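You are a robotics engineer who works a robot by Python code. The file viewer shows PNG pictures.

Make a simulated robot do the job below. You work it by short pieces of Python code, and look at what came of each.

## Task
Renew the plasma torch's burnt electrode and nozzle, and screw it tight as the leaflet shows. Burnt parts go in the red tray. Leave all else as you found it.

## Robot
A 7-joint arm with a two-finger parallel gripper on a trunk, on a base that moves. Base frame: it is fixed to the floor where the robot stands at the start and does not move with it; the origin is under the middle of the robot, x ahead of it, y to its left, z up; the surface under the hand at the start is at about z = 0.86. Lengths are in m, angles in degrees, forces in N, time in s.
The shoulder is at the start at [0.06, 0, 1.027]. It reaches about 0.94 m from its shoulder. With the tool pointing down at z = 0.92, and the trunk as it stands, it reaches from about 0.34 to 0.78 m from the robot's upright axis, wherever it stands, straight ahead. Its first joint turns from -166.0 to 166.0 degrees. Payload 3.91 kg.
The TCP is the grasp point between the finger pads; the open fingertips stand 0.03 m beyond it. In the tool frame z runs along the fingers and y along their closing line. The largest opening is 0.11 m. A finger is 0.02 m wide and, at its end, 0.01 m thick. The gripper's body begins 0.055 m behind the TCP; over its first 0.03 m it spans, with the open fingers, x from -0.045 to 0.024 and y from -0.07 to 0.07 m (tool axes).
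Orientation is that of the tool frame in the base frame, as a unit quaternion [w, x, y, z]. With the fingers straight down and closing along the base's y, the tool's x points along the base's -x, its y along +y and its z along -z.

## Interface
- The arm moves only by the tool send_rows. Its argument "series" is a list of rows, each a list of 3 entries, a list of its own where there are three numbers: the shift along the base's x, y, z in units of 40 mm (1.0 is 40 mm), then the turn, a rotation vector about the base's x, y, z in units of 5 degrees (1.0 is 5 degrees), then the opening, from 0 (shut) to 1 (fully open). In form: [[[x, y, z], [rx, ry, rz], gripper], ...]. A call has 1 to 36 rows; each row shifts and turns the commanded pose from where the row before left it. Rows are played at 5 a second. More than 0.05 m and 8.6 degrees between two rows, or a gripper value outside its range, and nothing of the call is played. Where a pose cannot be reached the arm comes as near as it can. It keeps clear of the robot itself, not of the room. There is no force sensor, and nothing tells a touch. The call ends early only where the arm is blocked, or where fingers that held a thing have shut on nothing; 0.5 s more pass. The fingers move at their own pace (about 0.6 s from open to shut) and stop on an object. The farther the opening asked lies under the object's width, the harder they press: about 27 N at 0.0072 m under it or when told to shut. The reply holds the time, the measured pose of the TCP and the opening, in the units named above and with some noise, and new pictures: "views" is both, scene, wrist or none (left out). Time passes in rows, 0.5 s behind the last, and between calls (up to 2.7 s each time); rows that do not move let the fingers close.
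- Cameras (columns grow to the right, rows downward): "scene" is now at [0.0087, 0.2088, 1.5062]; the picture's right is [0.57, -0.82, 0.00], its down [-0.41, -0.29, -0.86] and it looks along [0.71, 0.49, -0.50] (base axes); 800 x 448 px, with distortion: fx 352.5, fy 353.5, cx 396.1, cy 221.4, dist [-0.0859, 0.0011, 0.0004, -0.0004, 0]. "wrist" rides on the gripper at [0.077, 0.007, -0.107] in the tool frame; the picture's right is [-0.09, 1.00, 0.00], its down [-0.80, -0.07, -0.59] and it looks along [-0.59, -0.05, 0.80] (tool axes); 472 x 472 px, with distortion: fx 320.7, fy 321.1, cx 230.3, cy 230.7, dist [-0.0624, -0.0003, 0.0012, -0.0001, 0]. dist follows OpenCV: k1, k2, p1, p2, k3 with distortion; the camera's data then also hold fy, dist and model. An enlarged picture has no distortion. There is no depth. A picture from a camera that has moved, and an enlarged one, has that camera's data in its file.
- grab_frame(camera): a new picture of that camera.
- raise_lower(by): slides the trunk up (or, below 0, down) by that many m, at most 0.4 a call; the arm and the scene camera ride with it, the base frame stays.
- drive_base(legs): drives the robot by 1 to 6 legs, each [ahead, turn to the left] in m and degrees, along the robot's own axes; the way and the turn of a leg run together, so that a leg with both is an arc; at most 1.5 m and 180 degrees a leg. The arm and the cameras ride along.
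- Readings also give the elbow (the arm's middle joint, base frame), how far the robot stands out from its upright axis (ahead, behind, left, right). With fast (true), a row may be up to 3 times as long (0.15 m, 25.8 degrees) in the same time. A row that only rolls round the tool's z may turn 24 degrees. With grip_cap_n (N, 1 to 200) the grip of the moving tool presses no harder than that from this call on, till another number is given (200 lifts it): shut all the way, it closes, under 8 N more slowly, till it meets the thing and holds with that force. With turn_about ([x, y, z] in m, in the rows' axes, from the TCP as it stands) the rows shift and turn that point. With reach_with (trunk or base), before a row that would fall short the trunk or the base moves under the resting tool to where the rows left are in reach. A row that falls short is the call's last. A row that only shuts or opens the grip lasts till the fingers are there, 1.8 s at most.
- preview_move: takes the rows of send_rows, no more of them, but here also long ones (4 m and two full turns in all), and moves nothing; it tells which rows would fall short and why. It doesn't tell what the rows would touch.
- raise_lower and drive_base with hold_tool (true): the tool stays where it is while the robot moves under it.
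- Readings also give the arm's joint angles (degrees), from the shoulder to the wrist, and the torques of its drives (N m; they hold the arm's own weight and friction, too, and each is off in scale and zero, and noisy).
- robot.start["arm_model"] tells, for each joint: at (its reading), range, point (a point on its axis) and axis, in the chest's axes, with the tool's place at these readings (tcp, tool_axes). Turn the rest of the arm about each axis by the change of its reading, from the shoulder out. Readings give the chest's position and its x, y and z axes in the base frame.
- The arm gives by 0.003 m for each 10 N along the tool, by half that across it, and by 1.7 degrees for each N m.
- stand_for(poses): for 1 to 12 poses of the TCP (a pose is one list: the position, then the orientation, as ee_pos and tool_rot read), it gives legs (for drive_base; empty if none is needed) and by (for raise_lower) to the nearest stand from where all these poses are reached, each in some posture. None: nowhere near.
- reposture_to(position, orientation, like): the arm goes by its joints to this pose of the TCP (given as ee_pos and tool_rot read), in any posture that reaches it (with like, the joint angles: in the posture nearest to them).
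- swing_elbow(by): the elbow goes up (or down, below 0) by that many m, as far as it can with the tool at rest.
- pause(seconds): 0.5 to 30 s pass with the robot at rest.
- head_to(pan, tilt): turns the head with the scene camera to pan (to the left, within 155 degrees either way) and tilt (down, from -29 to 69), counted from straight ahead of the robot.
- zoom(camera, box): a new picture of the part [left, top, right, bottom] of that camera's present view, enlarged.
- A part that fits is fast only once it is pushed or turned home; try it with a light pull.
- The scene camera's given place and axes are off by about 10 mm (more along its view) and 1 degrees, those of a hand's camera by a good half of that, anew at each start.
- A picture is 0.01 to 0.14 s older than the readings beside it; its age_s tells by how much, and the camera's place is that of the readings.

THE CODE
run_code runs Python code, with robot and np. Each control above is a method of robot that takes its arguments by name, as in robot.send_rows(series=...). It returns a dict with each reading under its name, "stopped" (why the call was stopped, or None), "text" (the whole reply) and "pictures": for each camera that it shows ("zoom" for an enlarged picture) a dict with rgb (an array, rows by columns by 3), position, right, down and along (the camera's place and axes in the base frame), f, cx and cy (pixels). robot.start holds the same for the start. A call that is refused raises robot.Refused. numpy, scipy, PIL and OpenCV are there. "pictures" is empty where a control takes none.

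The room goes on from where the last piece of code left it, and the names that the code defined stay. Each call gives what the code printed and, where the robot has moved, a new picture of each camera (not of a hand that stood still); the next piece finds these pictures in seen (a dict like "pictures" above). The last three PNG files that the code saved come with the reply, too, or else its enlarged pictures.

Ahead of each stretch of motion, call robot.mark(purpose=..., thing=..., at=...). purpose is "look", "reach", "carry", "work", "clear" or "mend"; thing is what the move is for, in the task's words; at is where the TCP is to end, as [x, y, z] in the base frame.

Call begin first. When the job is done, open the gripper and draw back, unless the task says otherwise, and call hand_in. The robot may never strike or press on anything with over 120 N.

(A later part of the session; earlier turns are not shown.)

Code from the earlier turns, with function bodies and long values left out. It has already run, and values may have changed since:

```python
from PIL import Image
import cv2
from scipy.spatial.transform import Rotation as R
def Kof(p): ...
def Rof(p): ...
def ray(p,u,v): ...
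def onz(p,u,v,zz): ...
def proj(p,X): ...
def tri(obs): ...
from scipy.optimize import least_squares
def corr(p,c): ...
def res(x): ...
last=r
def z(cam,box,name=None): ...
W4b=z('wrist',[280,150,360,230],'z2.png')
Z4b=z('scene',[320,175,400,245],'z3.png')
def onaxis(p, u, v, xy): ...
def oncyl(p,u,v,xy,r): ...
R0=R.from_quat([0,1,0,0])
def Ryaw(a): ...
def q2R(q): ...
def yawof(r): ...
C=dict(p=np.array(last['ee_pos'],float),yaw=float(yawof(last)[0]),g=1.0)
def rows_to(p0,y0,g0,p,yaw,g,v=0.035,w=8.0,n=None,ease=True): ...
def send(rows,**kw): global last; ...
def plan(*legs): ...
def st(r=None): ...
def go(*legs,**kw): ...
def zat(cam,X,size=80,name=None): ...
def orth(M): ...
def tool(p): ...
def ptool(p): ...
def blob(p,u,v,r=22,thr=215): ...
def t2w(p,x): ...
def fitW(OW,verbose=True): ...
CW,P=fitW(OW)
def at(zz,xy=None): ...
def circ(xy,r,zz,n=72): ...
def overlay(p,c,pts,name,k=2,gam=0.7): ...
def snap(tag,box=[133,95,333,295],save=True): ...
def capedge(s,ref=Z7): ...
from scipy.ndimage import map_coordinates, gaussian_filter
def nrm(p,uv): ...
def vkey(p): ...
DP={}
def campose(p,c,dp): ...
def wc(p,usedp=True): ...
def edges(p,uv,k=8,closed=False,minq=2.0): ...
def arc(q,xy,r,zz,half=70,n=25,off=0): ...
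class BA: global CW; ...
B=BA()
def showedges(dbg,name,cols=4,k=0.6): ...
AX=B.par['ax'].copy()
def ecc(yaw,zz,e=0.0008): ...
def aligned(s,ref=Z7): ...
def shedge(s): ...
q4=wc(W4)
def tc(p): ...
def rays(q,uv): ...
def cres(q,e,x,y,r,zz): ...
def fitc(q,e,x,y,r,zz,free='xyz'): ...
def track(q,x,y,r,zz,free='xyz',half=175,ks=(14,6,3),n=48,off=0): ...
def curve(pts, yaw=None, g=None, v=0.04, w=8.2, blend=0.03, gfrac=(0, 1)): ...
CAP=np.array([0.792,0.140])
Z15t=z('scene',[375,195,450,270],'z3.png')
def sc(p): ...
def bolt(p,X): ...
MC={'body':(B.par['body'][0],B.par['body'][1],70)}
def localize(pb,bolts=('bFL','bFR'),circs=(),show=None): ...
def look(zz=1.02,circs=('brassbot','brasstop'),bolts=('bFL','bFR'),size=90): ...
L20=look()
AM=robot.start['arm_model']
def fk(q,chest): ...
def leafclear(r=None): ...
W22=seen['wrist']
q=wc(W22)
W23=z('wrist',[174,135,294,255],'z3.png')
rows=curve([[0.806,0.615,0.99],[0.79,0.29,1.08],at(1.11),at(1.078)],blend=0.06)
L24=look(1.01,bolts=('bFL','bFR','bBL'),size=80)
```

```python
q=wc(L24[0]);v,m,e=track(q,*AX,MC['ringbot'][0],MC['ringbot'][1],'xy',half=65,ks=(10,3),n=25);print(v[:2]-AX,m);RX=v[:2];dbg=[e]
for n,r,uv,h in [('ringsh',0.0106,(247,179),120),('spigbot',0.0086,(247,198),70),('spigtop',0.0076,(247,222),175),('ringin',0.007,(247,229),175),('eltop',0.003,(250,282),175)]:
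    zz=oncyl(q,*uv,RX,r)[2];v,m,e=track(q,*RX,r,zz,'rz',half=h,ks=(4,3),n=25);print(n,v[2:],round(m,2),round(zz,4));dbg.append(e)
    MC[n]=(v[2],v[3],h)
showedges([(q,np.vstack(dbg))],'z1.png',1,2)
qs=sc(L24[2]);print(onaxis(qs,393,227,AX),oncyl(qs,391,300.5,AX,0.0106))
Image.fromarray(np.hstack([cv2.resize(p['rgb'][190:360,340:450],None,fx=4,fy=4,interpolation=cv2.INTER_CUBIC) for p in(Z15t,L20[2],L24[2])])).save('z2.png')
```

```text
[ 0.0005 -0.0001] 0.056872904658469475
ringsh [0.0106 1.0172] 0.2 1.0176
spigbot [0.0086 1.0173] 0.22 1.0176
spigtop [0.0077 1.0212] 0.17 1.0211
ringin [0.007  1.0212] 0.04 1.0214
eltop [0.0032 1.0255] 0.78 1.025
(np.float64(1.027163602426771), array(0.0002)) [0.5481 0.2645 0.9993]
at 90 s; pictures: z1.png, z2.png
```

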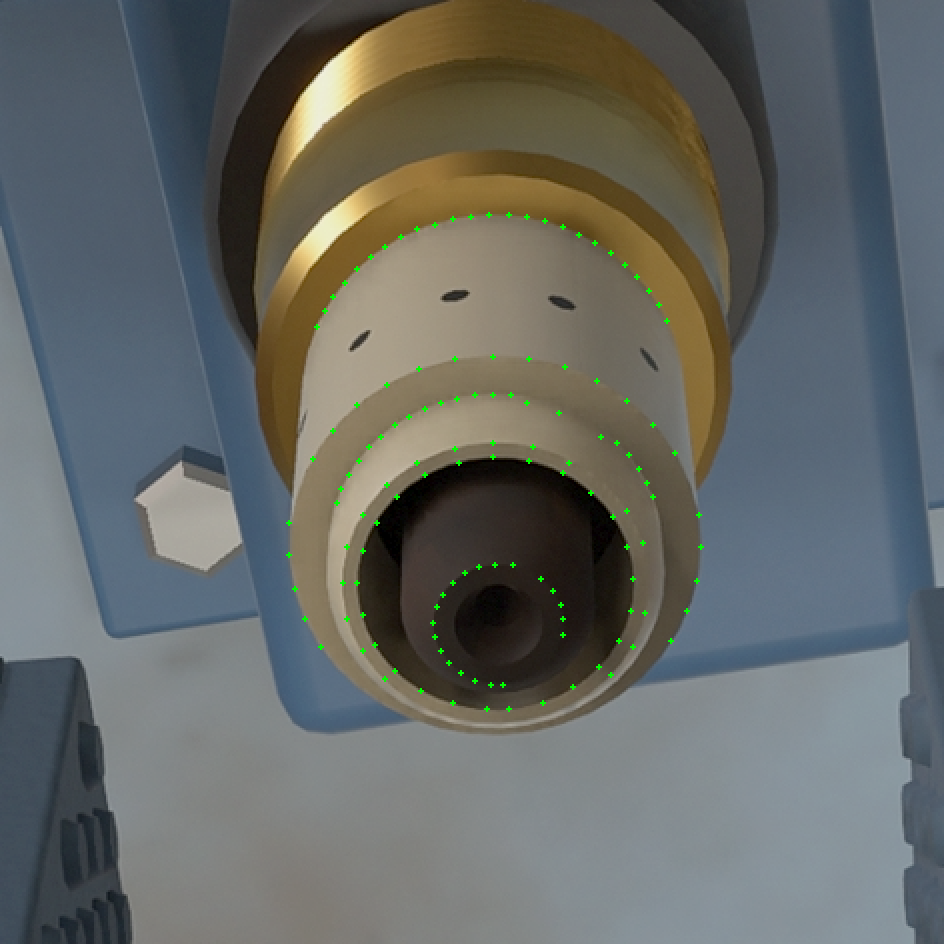

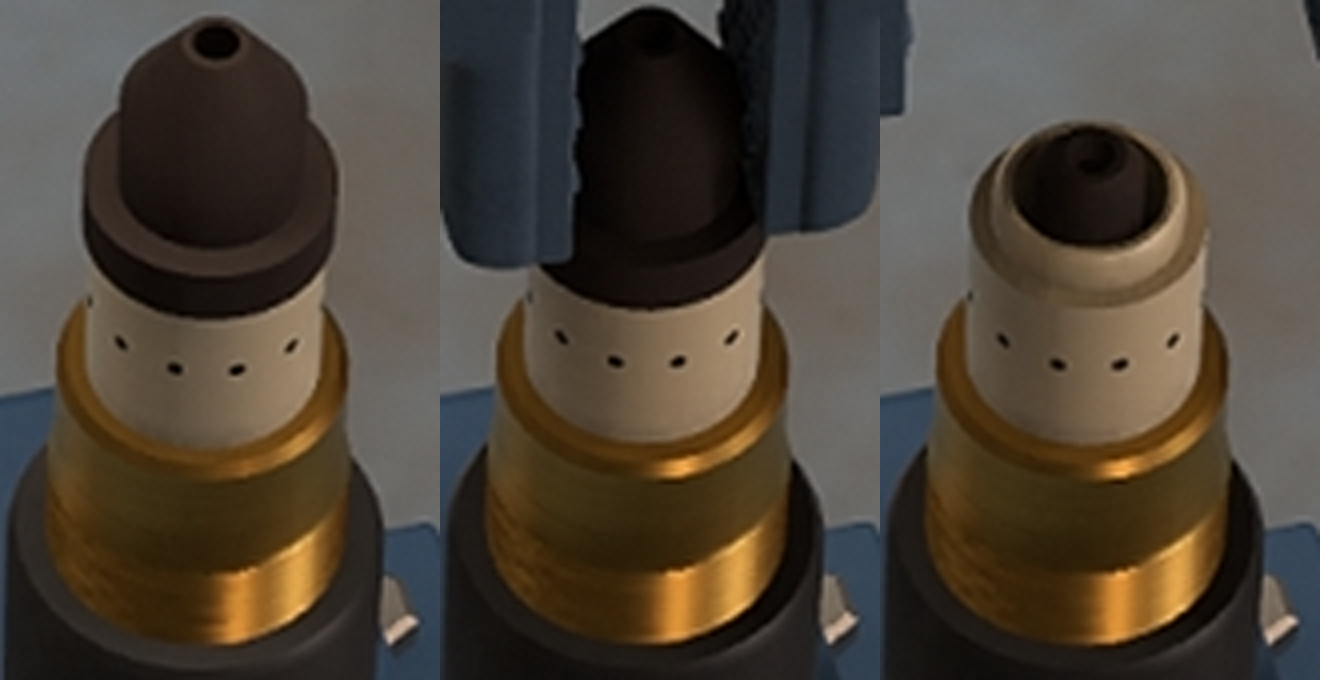

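```python
go(dict(p=[AX[0]+0.0002,AX[1]-0.0002,1.0325],g=0.29,v=0.016),dict(n=1),dict(g=0,n=1),grip_cap_n=15)
L25=look(1.01)
print('ring in hand',track(tc(L25[0]),0,0,MC['ringin'][0],1.0212-L25[3][2],'xyz',ks=(10,3,3))[:2])
RING=np.array([0.802,0.235])
robot.mark(purpose='carry',thing='swirl ring',at=at(0.901,RING))
go(dict(d=[0,0,0.012],n=6))
L26=look(1.01)
print('ring in hand',track(tc(L26[0]),0,0,MC['ringin'][0],1.0212-L25[3][2],'xyz',ks=(10,3,3))[:2])
Image.fromarray(L25[0]['rgb']).save('z0.png')
```

```text
t 92.1 cmd [0.5583 0.2609 1.0325] -10.0 | err mm [ 1.1  0.9 -0.4] ypr [-9.98 -0.12  0.1 ] w 0.02 
   q [44.1, 23.1, 38.7, 126.6, -23.6, 37.4, 21.7] tq [-0.37, -12.29, 1.26, -5.18, -0.2, 0.0, 0.03] chest z 1.158
TCP-axis mm [0.32 0.58] z 1.0325 ypr [-10.1    0.05   0.13] dp [-1.1  -1.04 -0.49  0.07 -0.39  0.23] cost 5.4 2
ring in hand (array([-0.0039,  0.0002,  0.007 , -0.0045]), np.float64(0.7003602172972839))
t 93.6 cmd [0.5583 0.2609 1.0445] -10.0 | err mm [-0.2  0.6 -0.1] ypr [-9.98 -0.12  0.1 ] w 0.02 
   q [45.4, 21.6, 39.8, 126.1, -21.7, 39.0, 19.9] tq [0.14, -12.1, 1.9, -6.08, 0.0, 0.15, -0.13] chest z 1.158
TCP-axis mm [-0.2  -0.41] z 1.0451 ypr [-10.03  -0.03   0.13] dp [-1.49 -0.03 -0.56 -0.13 -0.37  0.22] cost 5.7 2
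ring in hand (array([-0.004 ,  0.0003,  0.007 , -0.0044]), np.float64(0.5281302384160941))
at 94 s; pictures: scene, wrist, z1.png, z2.png, z0.png
```

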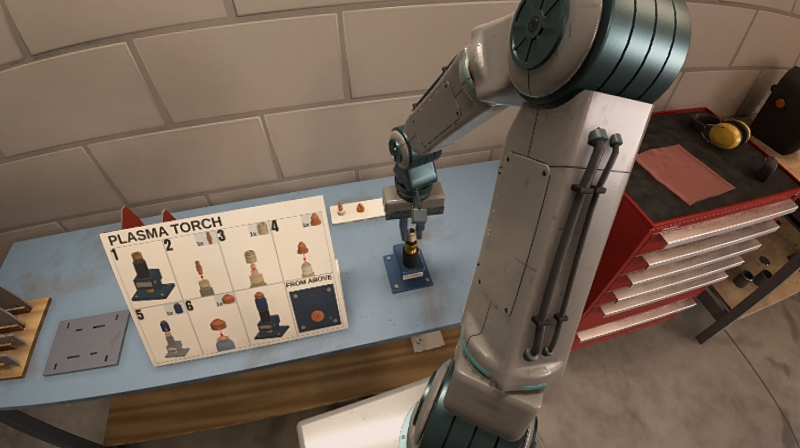

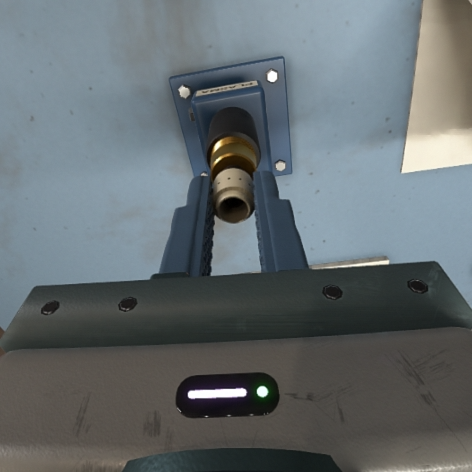

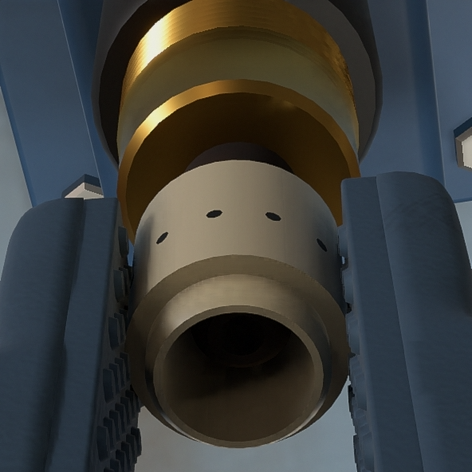

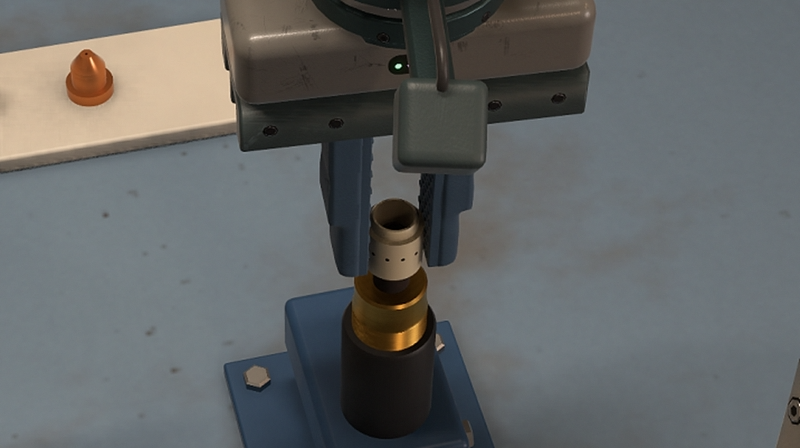

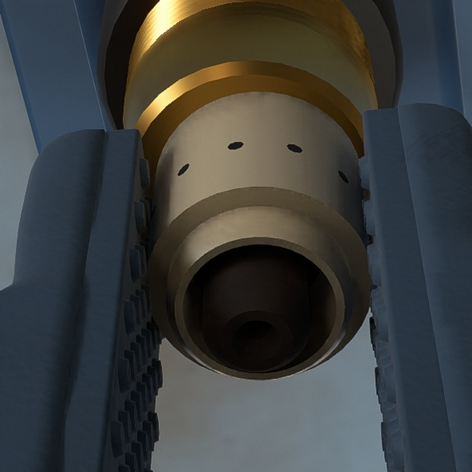

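```python
def ringhand(p,z0=-0.0345):
    q=tc(p);out=[]
    v,m,e0=track(q,0,0,0.0106,z0,'xy',half=60,ks=(12,3),n=21);out.append(v)
    v,m,e1=track(q,v[0],v[1],0.0106,z0+0.0192,'xy',half=70,ks=(5,3),n=21);out.append(v)
    v,m,e2=track(q,v[0],v[1],0.007,z0+0.0232,'xy',ks=(3,2),n=41);out.append(v)
    v,m=fitc(q,e2,*v,'xyz');out.append(v)
    print(np.round(np.array(out)*1e3,2));return q,np.vstack([e0,e1,e2])
ringhand(L25[0]);ringhand(L26[0])
go(dict(p=at(1.072),v=0.009))
send(curve([at(1.10),[0.72,0.243,1.06],at(1.0,RING),at(0.96,RING)],blend=0.04));st()
NZ0=np.array([0.8105,0.3156]);EL0=np.array([0.817,0.372])
W27n=zat('wrist',at(0.88,NZ0),80,'z1.png');W27e=zat('wrist',at(0.885,EL0),80,'z2.png');print(ptool(W27n))
Z27=z('scene',[375,195,450,270],'z3.png')
```

```text
[[  0.04   0.07  10.6  -34.5 ]
 [  0.04  -0.02  10.6  -15.3 ]
 [  0.06  -0.02   7.   -11.3 ]
 [  0.2   -0.03   7.   -11.51]]
[[  0.03   0.06  10.6  -34.5 ]
 [  0.04  -0.03  10.6  -15.3 ]
 [  0.07  -0.01   7.   -11.3 ]
 [  0.22  -0.02   7.   -11.55]]
t 95.1 cmd [0.5581 0.2611 1.072 ] -10.0 | err mm [-0.1 -0.1  0.4] ypr [-9.98 -0.13  0.22] w 0.02 
   q [47.6, 18.1, 42.0, 124.8, -17.6, 42.9, 16.2] tq [0.26, -11.47, 1.55, -6.44, -0.08, 0.11, -0.06] chest z 1.158
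t 98.1 cmd [0.802 0.235 0.96 ] -10.0 | err mm [ 0.5 -0.2  1.1] ypr [-9.98 -0.12  0.1 ] w 0.02 
   q [26.2, 58.3, 31.1, 72.9, -31.4, 57.1, 19.9] tq [-0.18, -23.89, 3.51, -6.76, -0.21, 0.01, -0.03] chest z 1.1577
(array([0.8023, 0.2354, 0.9605]), array([-10.0906,   0.096 ,   0.0631]))
at 98 s; pictures: scene, wrist, z1.png, z2.png, z3.png
```

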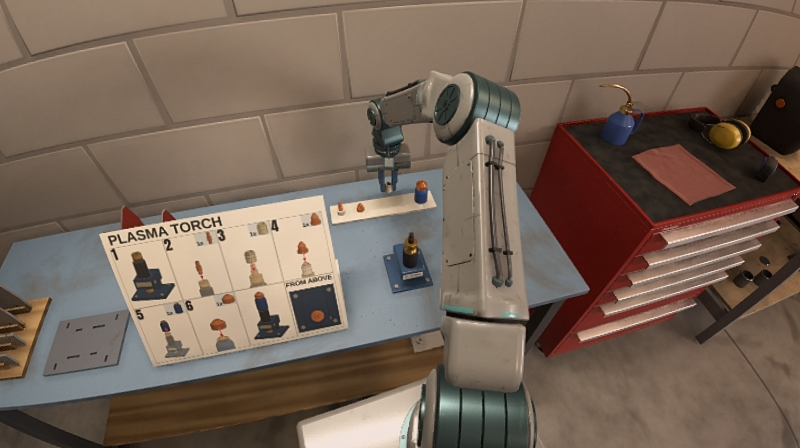

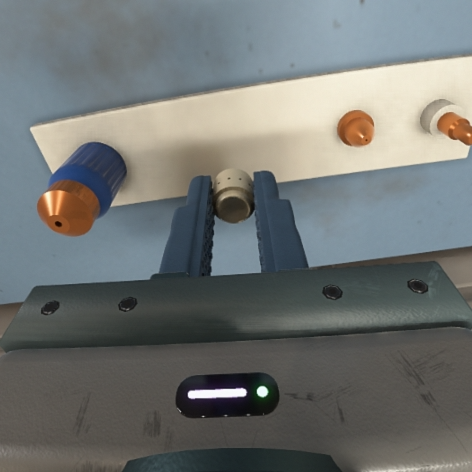

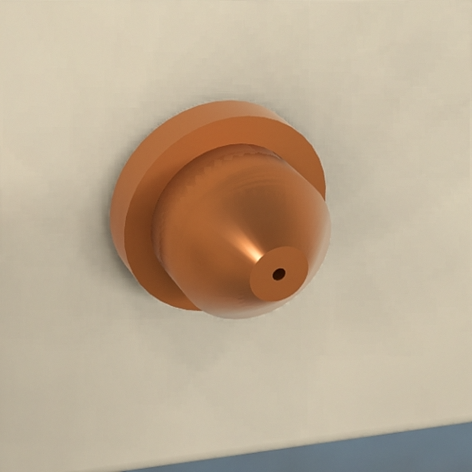

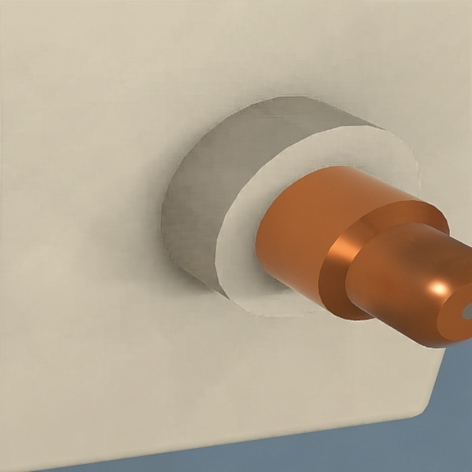

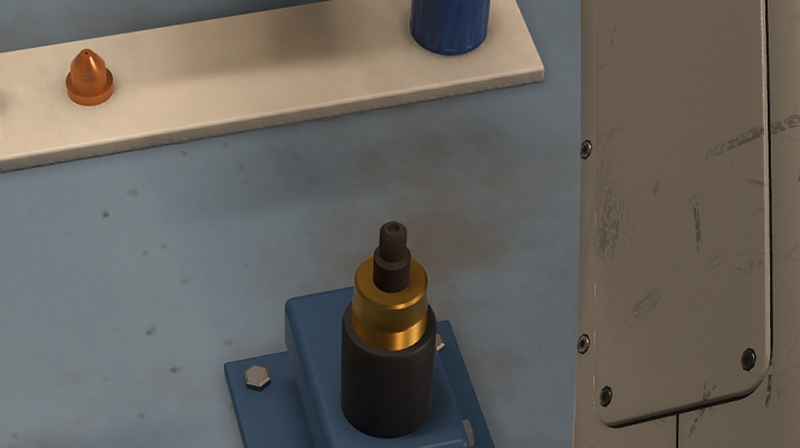

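```python
X,e=tri([(wc(W4b),179,271.5),(wc(W27n),279,274.5)]);print(X,e)
X2,e=tri([(wc(W4b),179,271.5),(wc(W27n),279,274.5),(sc(Z4b),401.5,185)]);print(X2,e)
q=wc(W27n);v,m,e1=track(q,X[0],X[1],0.0113,X[2]-0.0242,'xyz',half=80,ks=(8,3),n=25);print(v,m)
v,m,e2=track(q,X[0],X[1],0.0113,X[2]-0.0182,'xyz',half=115,ks=(5,3),n=35);print(v,m)
v,m,e1=track(q,X[0],X[1],0.0113,X[2]-0.0242,'rz',half=80,ks=(8,3),n=25);print(v,m)
W27c=zat('wrist',at(0.935,CAP),80,'z1.png')
q=wc(W27c);v,m,e=track(q,0.793,0.1406,B.par['rim'][0],0.9291,'xyz',ks=(14,5,3));print(v,m)
```

```text
[0.8076 0.3147 0.8971] [array([1.4, 1.1]), array([-5.2, -2.6])]
[0.8092 0.3155 0.8937] [array([ 1.6, -0. ]), array([-7.9, -1.9]), array([-0.7, -0.8])]
[0.8113 0.3175 0.0113 0.8653] 0.25909953687661486
[0.8089 0.3157 0.0113 0.876 ] 0.8623359353981589
[0.8076 0.3147 0.0108 0.874 ] 0.8946896499580814
[0.7926 0.1399 0.0156 0.9292] 0.10052955136760469
at 98 s; pictures: z1.png
```

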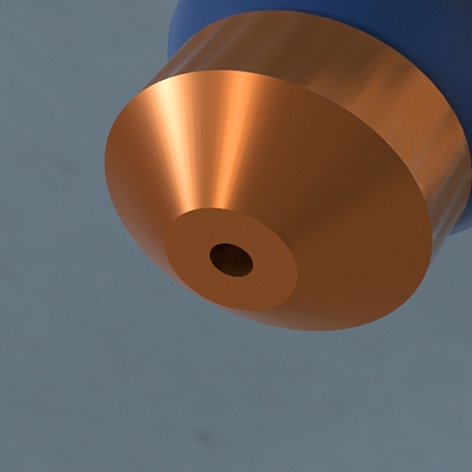

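```python
go(dict(p=at(0.906,RING),v=0.02),dict(p=at(0.8992,RING),n=3))
W28=z('wrist',[189,145,279,235],'z1.png');ringhand(W28);print(ptool(W28))
W28n=zat('wrist',at(0.88,NZ0),80,'z3.png')
Z28=zat('scene',at(0.89,RING),75,'z2.png')
```

```text
t 99.7 cmd [0.802  0.235  0.8992] -10.0 | err mm [0.1 0.9 4.4] ypr [-9.98 -0.24  0.09] w 0.02 
   q [25.5, 63.7, 29.7, 72.4, -34.1, 52.4, 21.4] tq [-0.2, -20.74, 2.69, -5.2, -0.11, -0.13, -0.14] chest z 1.1582
[[  0.06   0.07  10.6  -34.5 ]
 [  0.02  -0.02  10.6  -15.3 ]
 [  0.05  -0.02   7.   -11.3 ]
 [ -0.01  -0.01   7.   -11.2 ]]
(array([0.8026, 0.2354, 0.9019]), array([-9.9913,  0.0114, -0.0054]))
at 100 s; pictures: scene, wrist, z1.png, z3.png, z2.png
```

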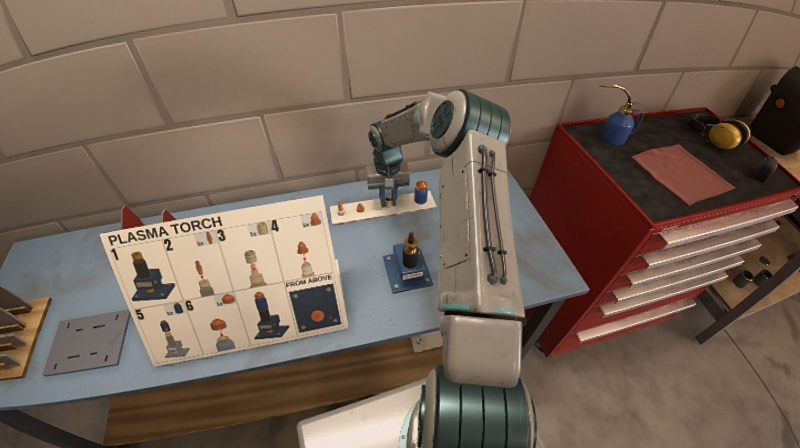

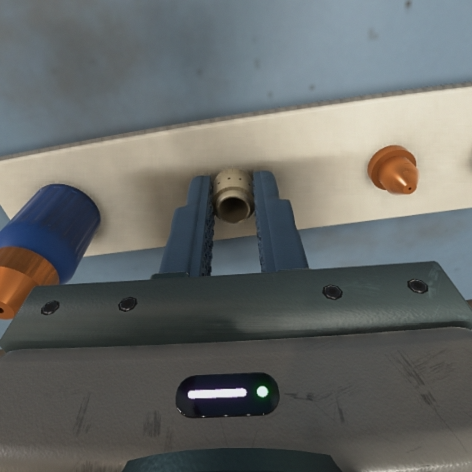

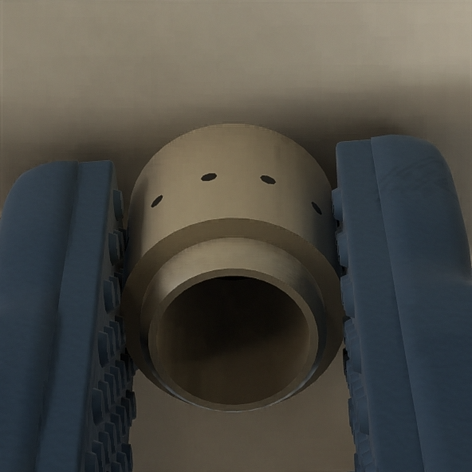

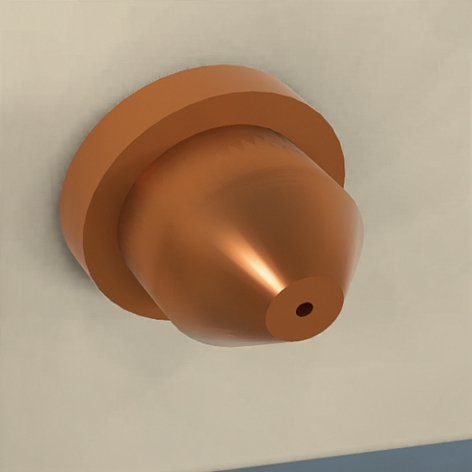

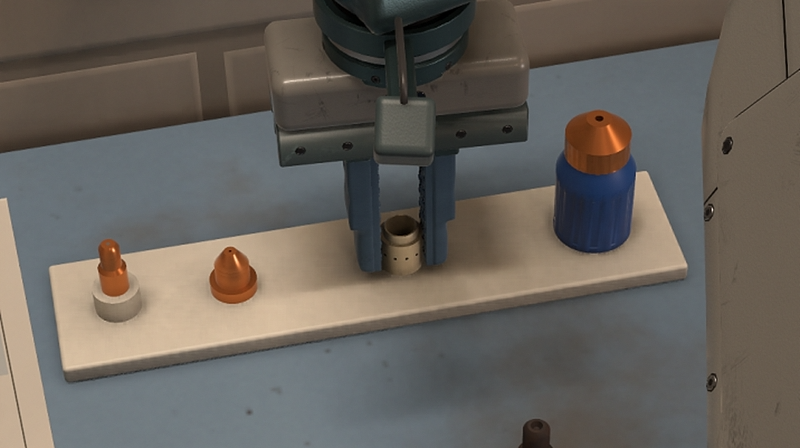

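```python
robot.mark(purpose='clear',thing='swirl ring',at=at(0.98,RING))
go(dict(p=at(0.9015,RING),n=1),dict(g=0.29,n=1))
W29=z('wrist',[189,145,279,235],'z3.png');ringhand(W29);print(ptool(W29))
robot.mark(purpose='reach',thing='burnt electrode',at=at(1.031))
send(curve([at(1.0,RING),[0.70,0.246,1.075],at(1.11),at(1.075)],blend=0.04,g=0.24,gfrac=(0.4,1)));st()
L30=look(1.01,bolts=('bFL','bFR','bBL'),size=80)
```

```text
t 100.5 cmd [0.802  0.235  0.9015] -10.0 | err mm [0.2 0.8 1.9] ypr [-9.98 -0.11 -0.01] w 0.0323 
   q [25.4, 63.7, 29.7, 72.4, -34.0, 52.5, 21.3] tq [0.27, -24.5, 3.87, -5.56, -0.15, 0.03, -0.01] chest z 1.158
[[  0.08   0.06  10.6  -34.5 ]
 [  0.07   0.05  10.6  -15.3 ]
 [  0.11   0.06   7.   -11.3 ]
 [  0.04   0.07   7.   -11.18]]
(array([0.8027, 0.2353, 0.9016]), array([-9.9915,  0.109 , -0.0043]))
t 104.2 cmd [0.5581 0.2611 1.075 ] -10.0 | err mm [-0.3  0.7  1.6] ypr [-9.98 -0.11 -0.01] w 0.0261 
   q [49.8, 18.0, 44.6, 124.7, -18.3, 43.7, 17.0] tq [0.12, -11.29, 0.92, -5.76, -0.04, 0.02, -0.06] chest z 1.1577
TCP-axis mm [-0.79  0.38] z 1.0765 ypr [-10.01   0.     0.06] dp [-0.7   0.22  0.15 -0.37 -0.68  0.2 ] cost 5.8 3
at 104 s; pictures: scene, wrist, z3.png, z1.png, z2.png
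```

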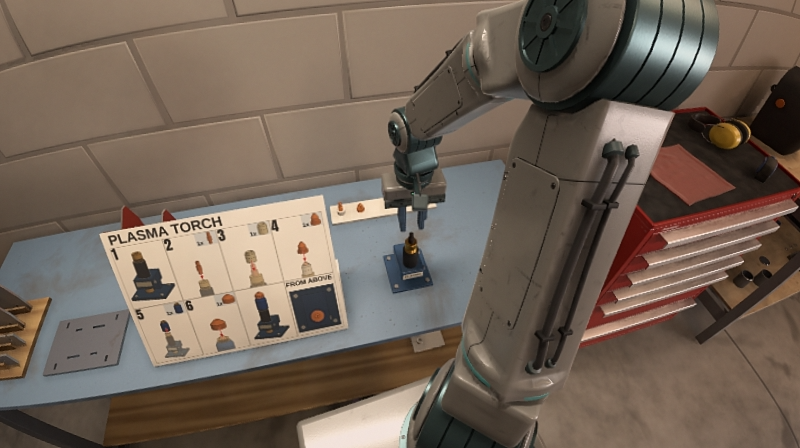

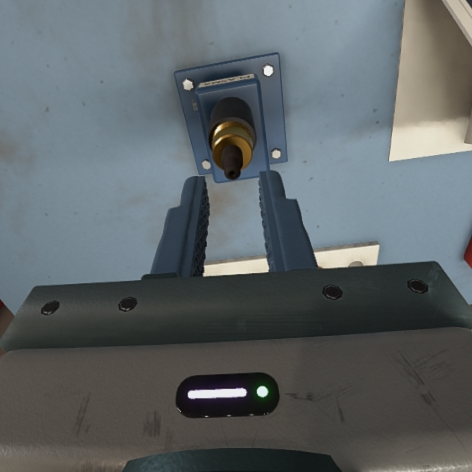

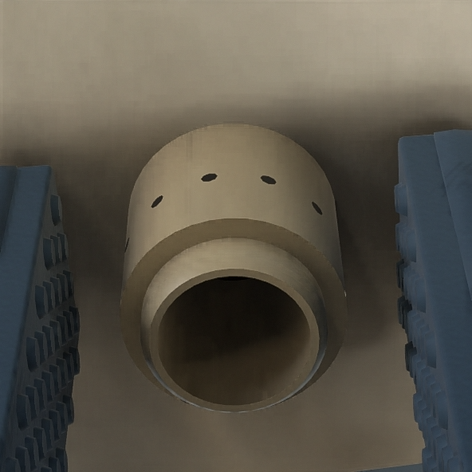

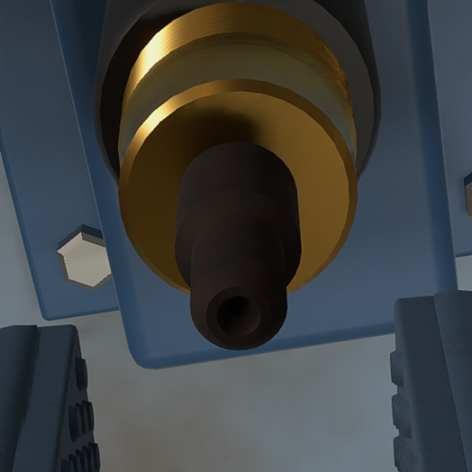

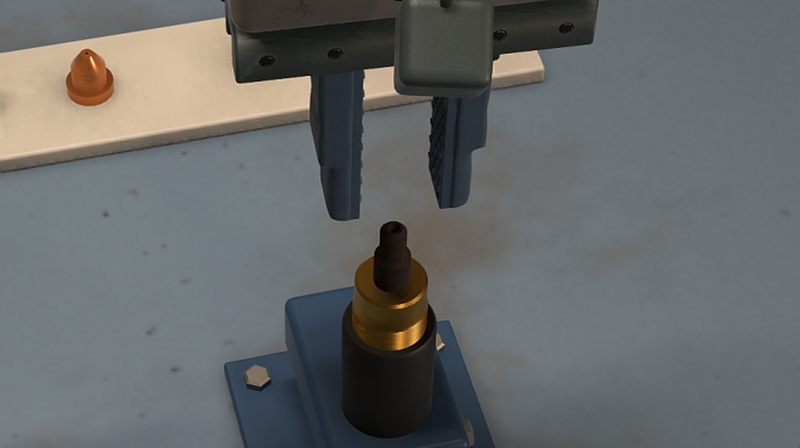

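```python
q=wc(L30[0]);dbg=[]
for n,r,uv,h in [('brassflat',0.0123,(238,91),130),('colbot',0.0065,(238,142),75),('coltop',0.0065,(238,192),100),('eltop',0.003,(238,286),175)]:
    zz=oncyl(q,*uv,AX,r)[2];v,m,e=track(q,*AX,r,zz,'rz',half=h,ks=(4,3),n=25);print(n,v[2:],round(m,2),round(zz,4));dbg.append(e)
    MC[n]=(v[2],v[3],h)
showedges([(q,np.vstack(dbg))],'z0.png',1,2)
go(dict(p=[AX[0]+0.0002,AX[1]-0.0003,1.0305],g=0.21,v=0.016),dict(n=1),dict(g=0,n=1),grip_cap_n=200)
L31=look(1.01)
robot.mark(purpose='carry',thing='burnt electrode',at=[0.80,0.57,0.91])
go(dict(d=[0,0.0002,0.005],n=4))
L32=look(1.01)
```

```text
brassflat [0.0123 0.998 ] 0.19 0.9981
colbot [0.0067 0.9979] 0.3 0.9977
coltop [0.0067 1.011 ] 0.3 1.0112
eltop [0.0033 1.0262] 0.37 1.0258
t 106.0 cmd [0.5583 0.2608 1.0305] -10.0 | err mm [1.4 0.4 0.6] ypr [-10.1   -0.12   0.1 ] w 0.0118 
   q [44.8, 23.5, 39.5, 126.6, -24.6, 37.4, 22.5] tq [-0.77, -12.87, 1.46, -5.77, -0.21, 0.08, 0.0] chest z 1.1577
TCP-axis mm [ 0.79 -0.23] z 1.0305 ypr [-10.12   0.07   0.13] dp [-0.6   0.33 -0.43 -0.55 -0.29  0.28] cost 5.0 2
t 107.0 cmd [0.5583 0.261  1.0355] -10.0 | err mm [0.8 0.3 1.7] ypr [-10.1   -0.11  -0.01] w 0.0118 
   q [45.1, 23.0, 39.9, 126.4, -23.9, 38.0, 22.0] tq [0.11, -12.74, 2.05, -5.59, -0.08, 0.06, -0.14] chest z 1.1577
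TCP-axis mm [ 0.78 -0.37] z 1.0352 ypr [-10.09   0.07   0.03] dp [-0.68  0.   -0.29  0.18 -0.67  0.18] cost 5.2 2
at 107 s; pictures: scene, wrist, z0.png, z1.png, z2.png
```

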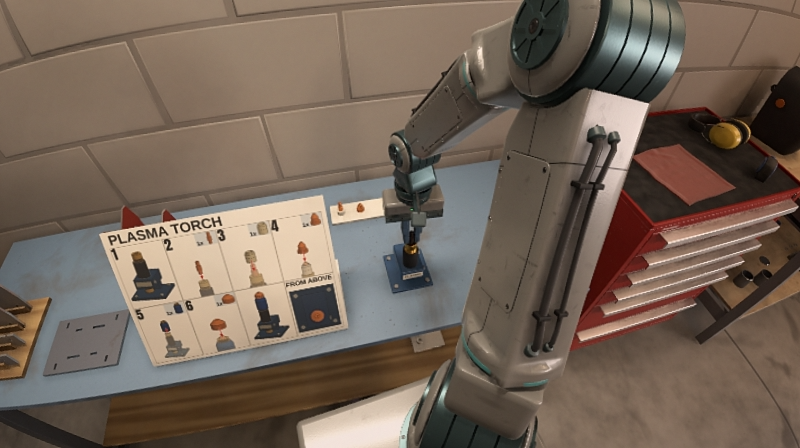

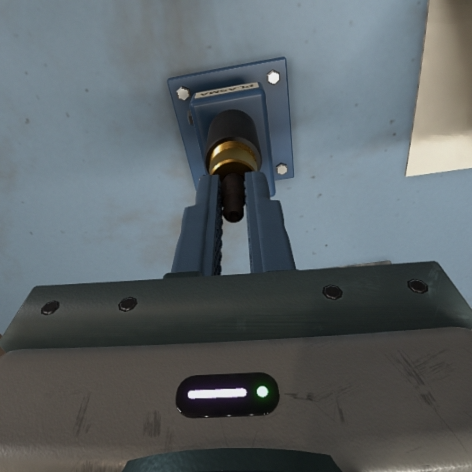

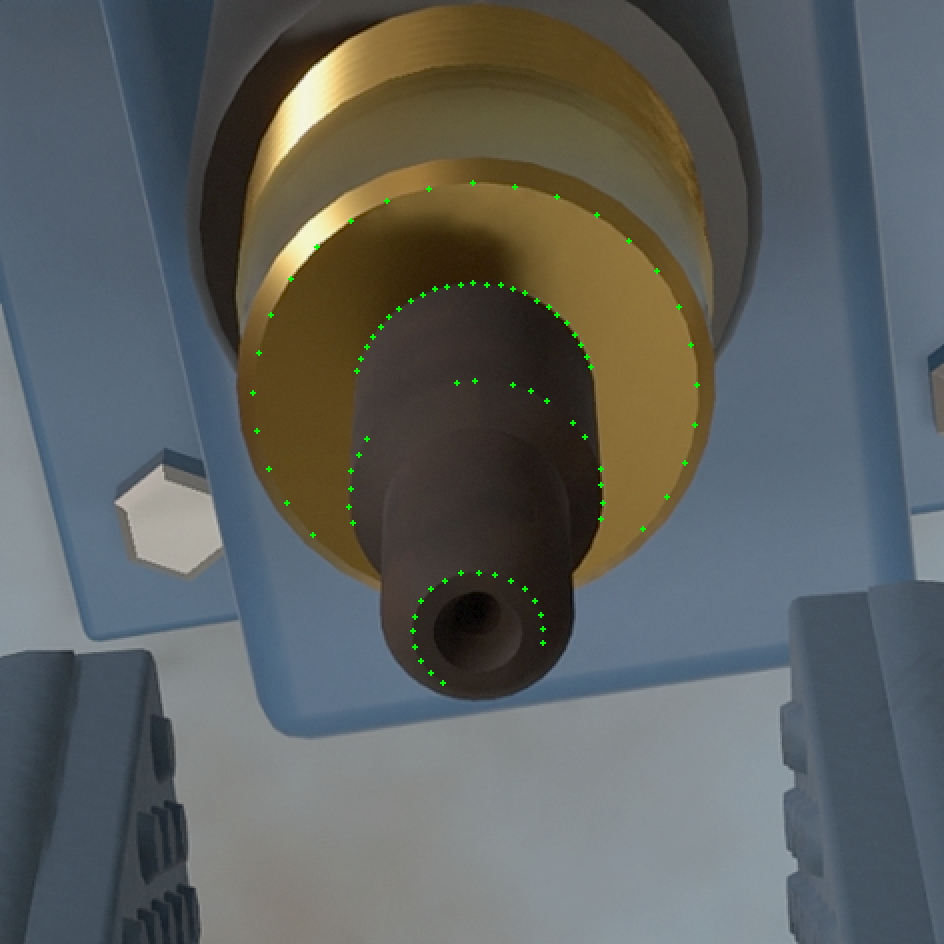

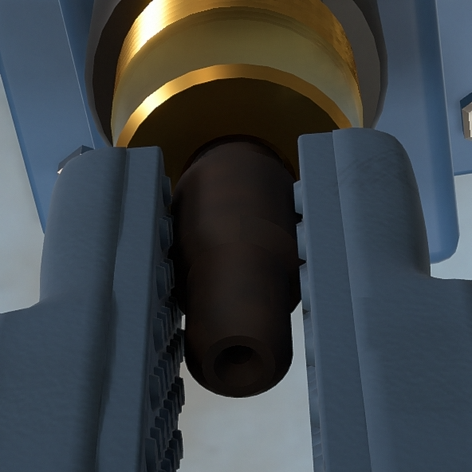

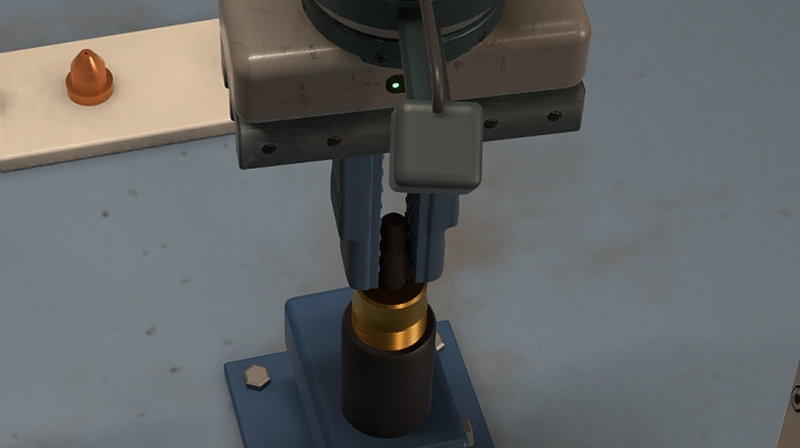

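```python
go(dict(p=at(1.066),v=0.009))
L33=look(1.005,circs=('brassbot','brasstop','brassflat'),size=80)
Image.fromarray(cv2.resize((255*(L33[0]['rgb']/255.)**0.6).astype(np.uint8),None,fx=2,fy=2,interpolation=cv2.INTER_CUBIC)).save('z1.png')
```

```text
t 108.5 cmd [0.5581 0.2611 1.066 ] -10.0 | err mm [ 1.2 -0.5  2.1] ypr [-9.98 -0.12  0.1 ] w 0.0118 
   q [47.9, 19.1, 42.7, 124.9, -19.1, 42.4, 17.7] tq [0.22, -10.9, 1.21, -5.97, -0.13, 0.0, -0.02] chest z 1.1577
TCP-axis mm [1.26 0.43] z 1.065 ypr [-9.98 -0.14 -0.13] dp [ 0.29 -0.75 -1.88 -3.52 -1.81  0.13] cost 24.4 2
at 109 s; pictures: scene, wrist, z2.png, z1.png
```

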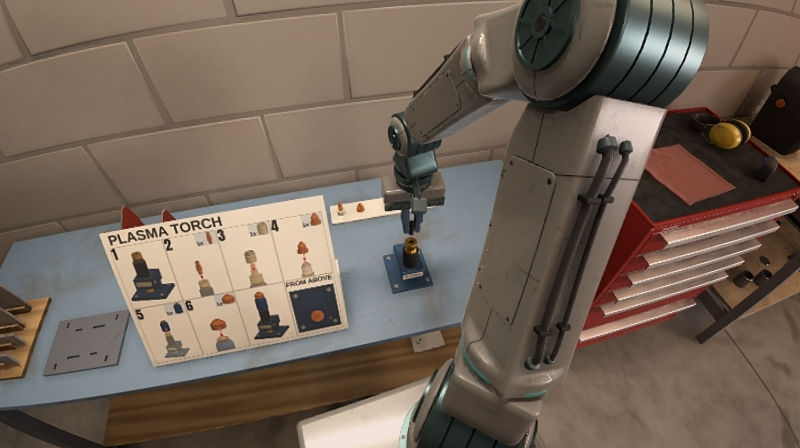

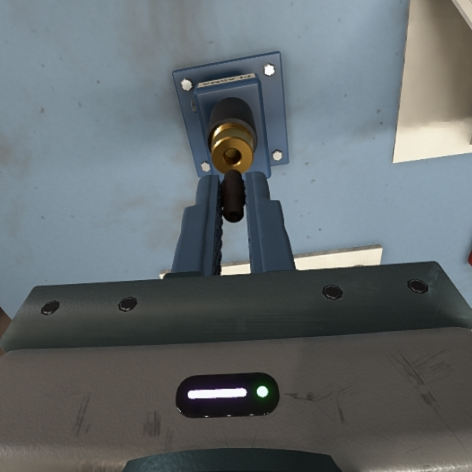

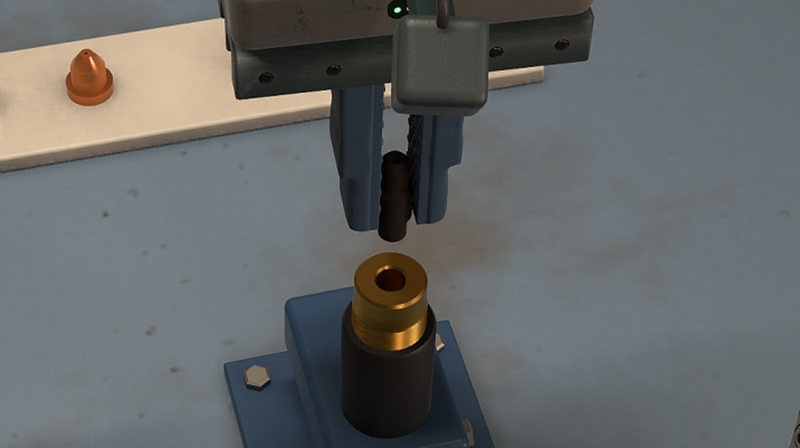

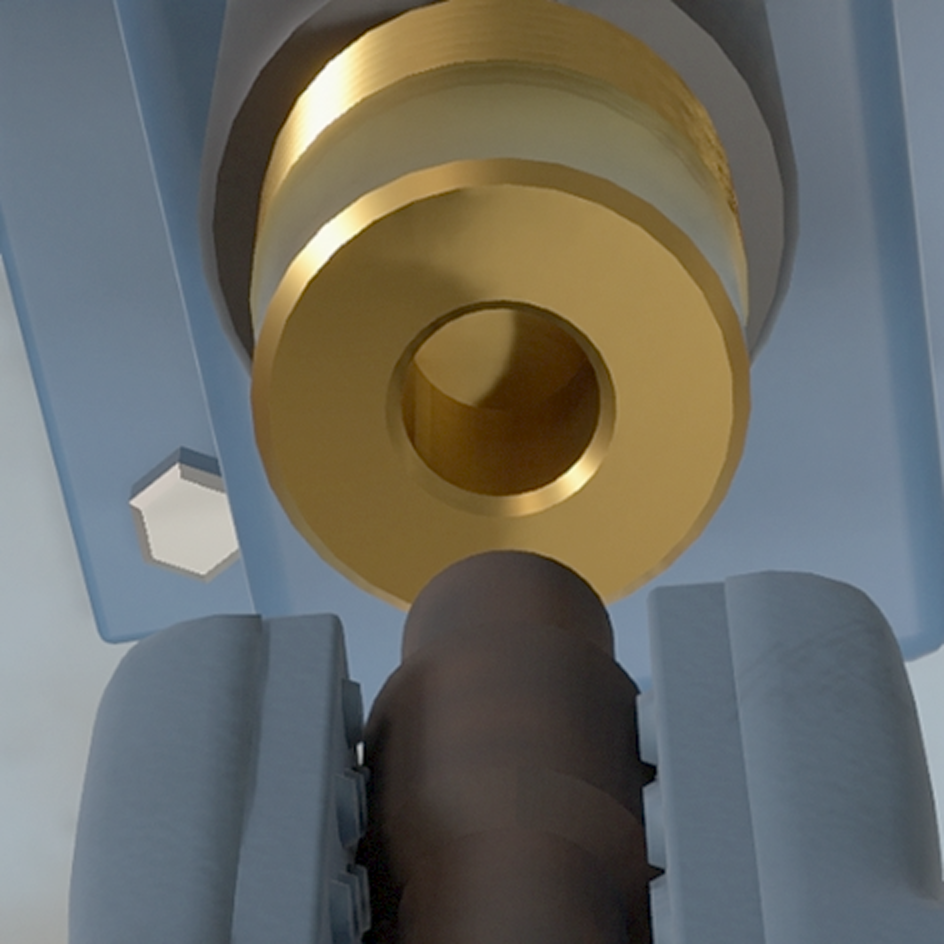

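```python
def localize(pb,bolts=('bFL','bFR'),circs=(),show=None):
    k=vkey(pb)
    DP[k]=np.r_[0.5*(C['p']-tool(pb)[0])*[1,1,0],0,0,0]
    pts=[(n,bolt(pb,B.par[n])) for n in bolts];pts=[a for a in pts if a[1]]
    for kk,cs in((7,()),(5,circs),(3,circs)):
        E=[]
        for p,n in [(pb,'body')]+list(cs):
            r,zz,h=MC[n];q=wc(p);E.append((p,r,zz,edges(p,proj(q,arc(q,AX,r,zz,h,21)),kk)))
        def f(x):
            DP[k]=x/1e3;out=[x[:3]/0.6,x[3:]/0.7];q=wc(pb)
            for n,uv in pts:out.append((proj(q,B.par[n])[0]-uv)/0.8)
            for p,r,zz,e in E:
                if len(e):out.append(cres(wc(p),e,*AX,r,zz))
            return np.concatenate(out)
        s=least_squares(f,DP[k]*1e3,loss='soft_l1',f_scale=1.5);DP[k]=s.x/1e3
    X,Rt=tool(pb);X=X+DP[k][:3];Rt=R.from_rotvec(DP[k][3:])*R.from_matrix(Rt)
    print('TCP-axis mm',np.round((X[:2]-AX)*1e3,2),'z',round(X[2],4),'ypr',np.round((Rt*R0.inv()).as_euler('zyx',degrees=True),2),'dp',np.round(s.x,2),'cost',round(s.cost,1),len(pts))
    if show:showedges([(p,e) for p,r,zz,e in E],show,len(E),1)
    return X,Rt
MC['brassflat']=(MC['brassflat'][0],MC['brassflat'][1],85)
X,Rt=localize(L33[1],circs=[(L33[0],n) for n in('brasstop','brassflat')])
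q=wc(L33[0]);print('bore mouth',track(q,*AX,0.0059,0.998,'xyr',ks=(4,3))[0]-np.r_[AX,0,0],'bore',track(q,*AX,0.0051,0.9972,'rz',ks=(4,3))[:2])
q=tc(L33[0]);v,m,e=track(q,-0.0005,0,0.0033,1.0262-1.0305,'xy',ks=(8,3)) if False else (None,None,None)
zz=oncyl(q,253,275,(-0.0005,0),0.0049)[2];print('stem',zz,track(q,-0.0005,0,0.0049,zz,'yrz',half=80,ks=(5,3))[:2])
robot.mark(purpose='carry',thing='burnt electrode',at=[0.803,0.575,0.909])
rows=curve([at(1.095),[0.79,0.29,1.075],[0.803,0.575,1.0],[0.803,0.575,0.925]],blend=0.06)+rows_to(np.zeros(3),0,0,[0,0,-0.0165],0,0,n=4)
send(rows);st();leafclear()
```

```text
TCP-axis mm [ 1.06 -0.17] z 1.0674 ypr [-9.98 -0.05  0.07] dp [ 0.09 -1.35  0.5  -0.   -0.14  0.07] cost 5.9 2
bore mouth [0.     0.     0.0061 0.998 ] bore (array([0.5581, 0.2611, 0.0053, 0.9972]), np.float64(0.0768255563273223))
stem -0.04375641551493678 (array([-0.0005,  0.    ,  0.005 , -0.0436]), np.float64(0.020249469371859875))
t 114.5 cmd [0.803  0.575  0.9085] -10.0 | err mm [-0.2 -0.2  1.4] ypr [-10.1   -0.11  -0.01] w 0.0118 
   q [-6.7, 68.8, 31.0, 59.5, -33.8, 59.7, 47.9] tq [-0.1, -26.3, 3.33, -6.22, -0.14, 0.01, 0.0] chest z 1.1568
link axes to leaflet top [0.166 0.11  0.094 0.163]
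at 114 s; pictures: scene, wrist
```

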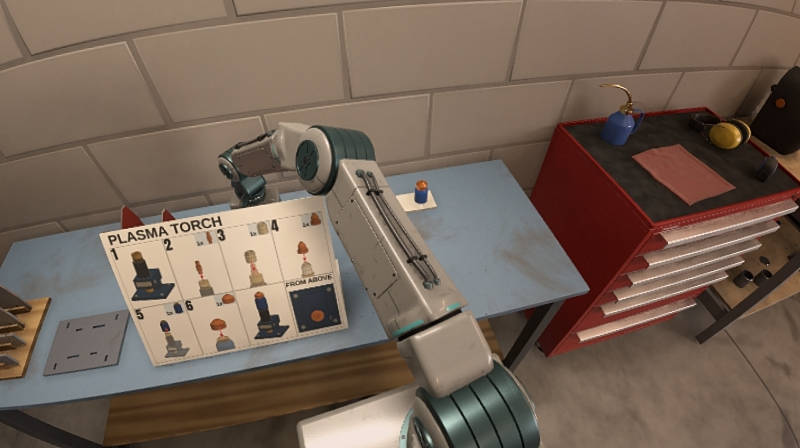

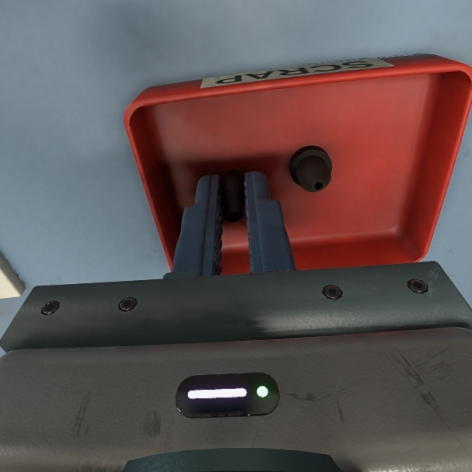

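```python
q=wc(W27e);v,m,e=track(q,0.816,0.3735,0.0067,0.893,'xy',half=80,ks=(14,5,3));print(v,m,onz(q,468,312,0.909))
robot.mark(purpose='clear',thing='burnt electrode',at=[0.803,0.575,0.98])
go(dict(g=0.24,n=1))
W34=robot.grab_frame(camera='wrist')['pictures']['wrist'];Image.fromarray(W34['rgb']).save('z3.png')
EL=np.array([0.816,0.3735])
robot.mark(purpose='reach',thing='new electrode',at=at(0.9125,EL))
send(curve([[0.803,0.575,0.995],at(0.99,EL),at(0.957,EL)],blend=0.04));st()
W35=zat('wrist',at(0.893,EL),80,'z1.png');W35n=zat('wrist',at(0.88,NZ0),80);print(ptool(W35))
Z35=zat('scene',at(0.90,EL),75,'z2.png')
```

```text
[0.8168 0.3725 0.0067 0.893 ] 0.05623390974604208 [0.8165 0.3717 0.909 ]
t 115.0 cmd [0.803  0.575  0.9085] -10.0 | err mm [-0.1 -0.1  1.5] ypr [-9.98 -0.11 -0.01] w 0.0268 
   q [-6.8, 68.8, 31.0, 59.4, -33.8, 59.8, 47.9] tq [0.06, -25.81, 3.44, -6.53, -0.12, 0.03, -0.06] chest z 1.1568
t 117.9 cmd [0.816  0.3735 0.957 ] -10.0 | err mm [0.4 0.9 0.3] ypr [-9.98 -0.11 -0.01] w 0.0268 
   q [14.0, 60.2, 32.8, 70.6, -33.5, 58.5, 33.1] tq [-0.03, -24.35, 3.38, -5.78, -0.2, -0.05, -0.01] chest z 1.1569
(array([0.8153, 0.374 , 0.9561]), array([-10.038 ,   0.1066,   0.0395]))
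at 118 s; pictures: scene, wrist, z3.png, z1.png, z2.png
```

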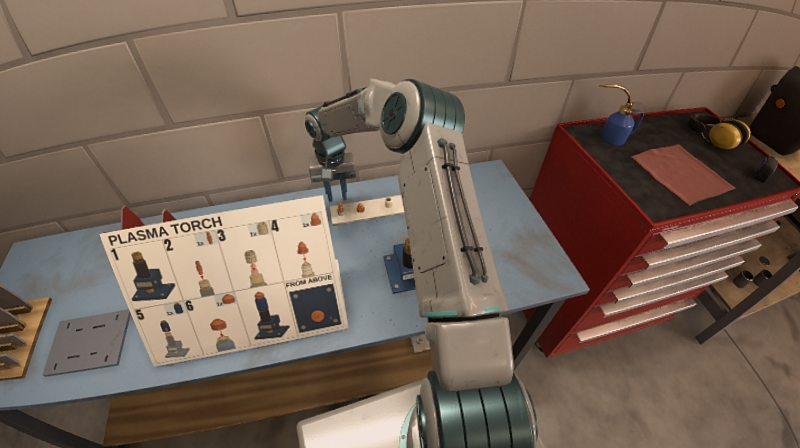

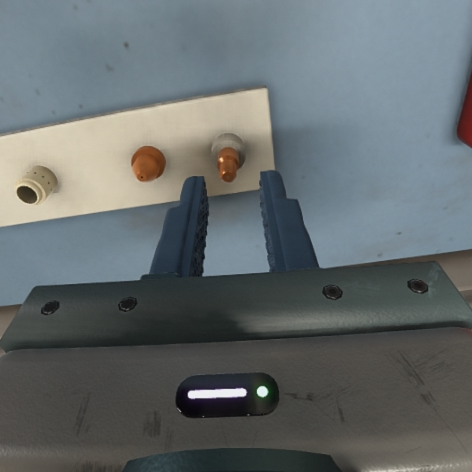

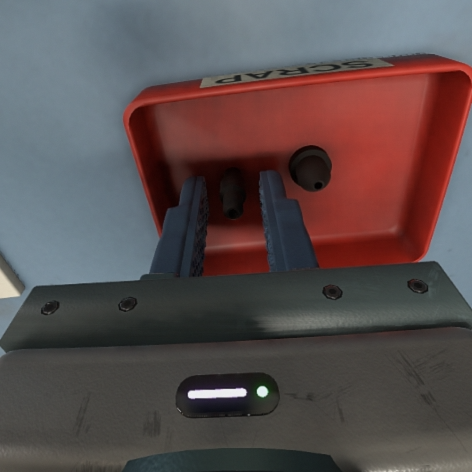

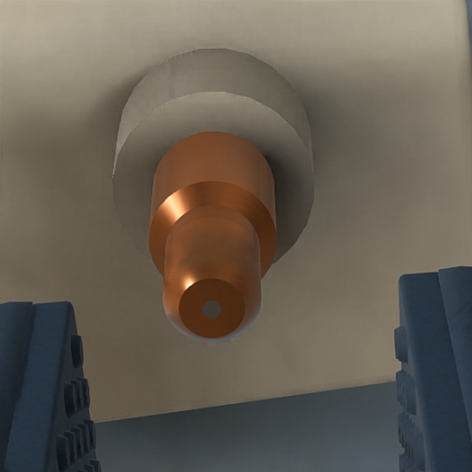

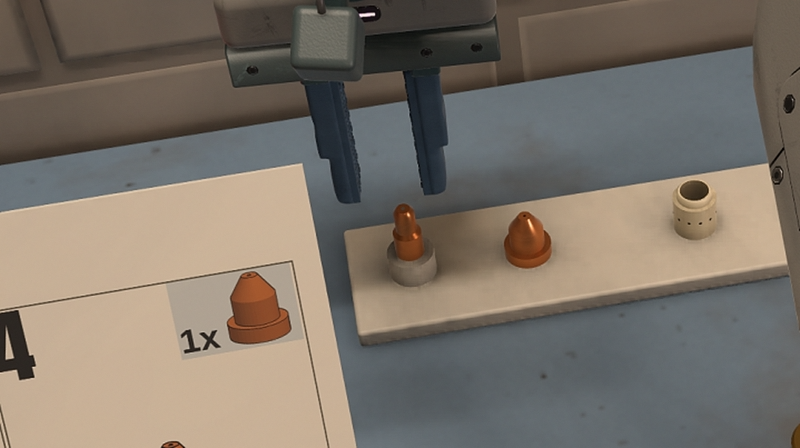

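```python
CW_t=CW.copy()
W35r=zat('wrist',at(0.88,RING),80)
B2=BA();B2.P('c',CW_t,1e-6)
B2.P('el',[0.8165,0.372]);B2.P('nz',[0.8105,0.3165]);B2.P('rg',[0.8025,0.2353]);B2.P('sz',0.8677);B2.P('elz',[0.880,0.893,0.909]);B2.P('nzz',0.892)
print(proj(wc(W35n),[0.8105,0.3165,0.892]))
def darkspot(p,u,v,r=18):
    g=gaussian_filter(p['rgb'][:,:,0].astype(float),1);Y,X=np.mgrid[:472,:472];m=np.hypot(X-u,Y-v)<r
    lo=g[m].min();hi=np.median(g[m]);m&=g<(lo+hi)/2;return X[m].mean(),Y[m].mean()
dbg=[]
for p,uv in((W27n,(279,274.5)),(W28n,(304.5,309.5)),(W35n,proj(wc(W35n),[0.8105,0.3165,0.892])[0])):
    uv=darkspot(p,*uv,22);B2.add(p,'pt',[uv],lambda a:np.r_[a['nz'],a['nzz']],0.7)
    q=wc(p,False);X=onz(q,*uv,0.892);v,m,e=track(q,X[0],X[1],0.0113,0.8737,'xy',half=110,ks=(8,3),n=21)
    B2.add(p,'circ',e,lambda a:np.r_[a['nz'],0.0113,a['sz']+0.006],1.5);dbg.append((p,np.vstack([e,uv])))
for p,uv in((W27e,(468.5,312)),(W35,(211,308.5))):
    B2.add(p,'pt',[uv],lambda a:np.r_[a['el'],a['elz'][2]],2 if p is W27e else 0.7)
    q=wc(p,False);X=onz(q,*uv,0.909);v,m,e=track(q,X[0],X[1],0.0067,0.893,'xy',half=90,ks=(9,3),n=21)
    B2.add(p,'circ',e,lambda a:np.r_[a['el'],0.0067,a['elz'][1]],1.5)
    v,m,e2=track(q,v[0],v[1],0.0067,0.880,'xy',half=70,ks=(7,3),n=21)
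    B2.add(p,'circ',e2,lambda a:np.r_[a['el'],0.0067,a['elz'][0]],1.5);dbg.append((p,np.vstack([e,e2,uv])))
for p in(W28,W35r):
    q=wc(p,False);v,m,e=track(q,0.8025,0.2353,0.007,0.8909,'xy',half=80,ks=(14,3),n=21);v,m,e=track(q,*v,'xy',ks=(3,),n=21)
    B2.add(p,'circ',e,lambda a:np.r_[a['rg'],0.007,a['sz']+0.0232],1.5);dbg.append((p,e))
B2.solve();B2.show();CW=CW_t.copy()
showedges(dbg,'z1.png')
```

```text
[[226.2667 287.3719]]
cost 9.850056078444917 223
c [-0.0031 -0.0009  0.0008 -0.0012  0.0014 -0.0115 -0.0012] sd [0. 0. 0. 0. 0. 0. 0.]
el [0.8166 0.3718] sd [0.39 0.39]
nz [0.8107 0.3166] sd [0.39 0.36]
rg [0.8019 0.2351] sd [0.4  0.38]
sz [0.8671] sd [0.45]
elz [0.8802 0.8933 0.9084] sd [0.46 0.44 0.42]
nzz [0.8912] sd [0.41]
view [0.8023 0.2354 0.9605] -10.0 [-0.01 -0.43 -0.02] [-0.03 -0.01  0.01]
view [0.8026 0.2354 0.9019] -10.0 [-0.71 -0.3  -0.29] [-0.01  0.   -0.  ]
view [0.8153 0.374  0.9561] -10.0 [0.72 0.94 0.3 ] [-0.03 -0.02  0.03]
at 118 s; pictures: z1.png
```

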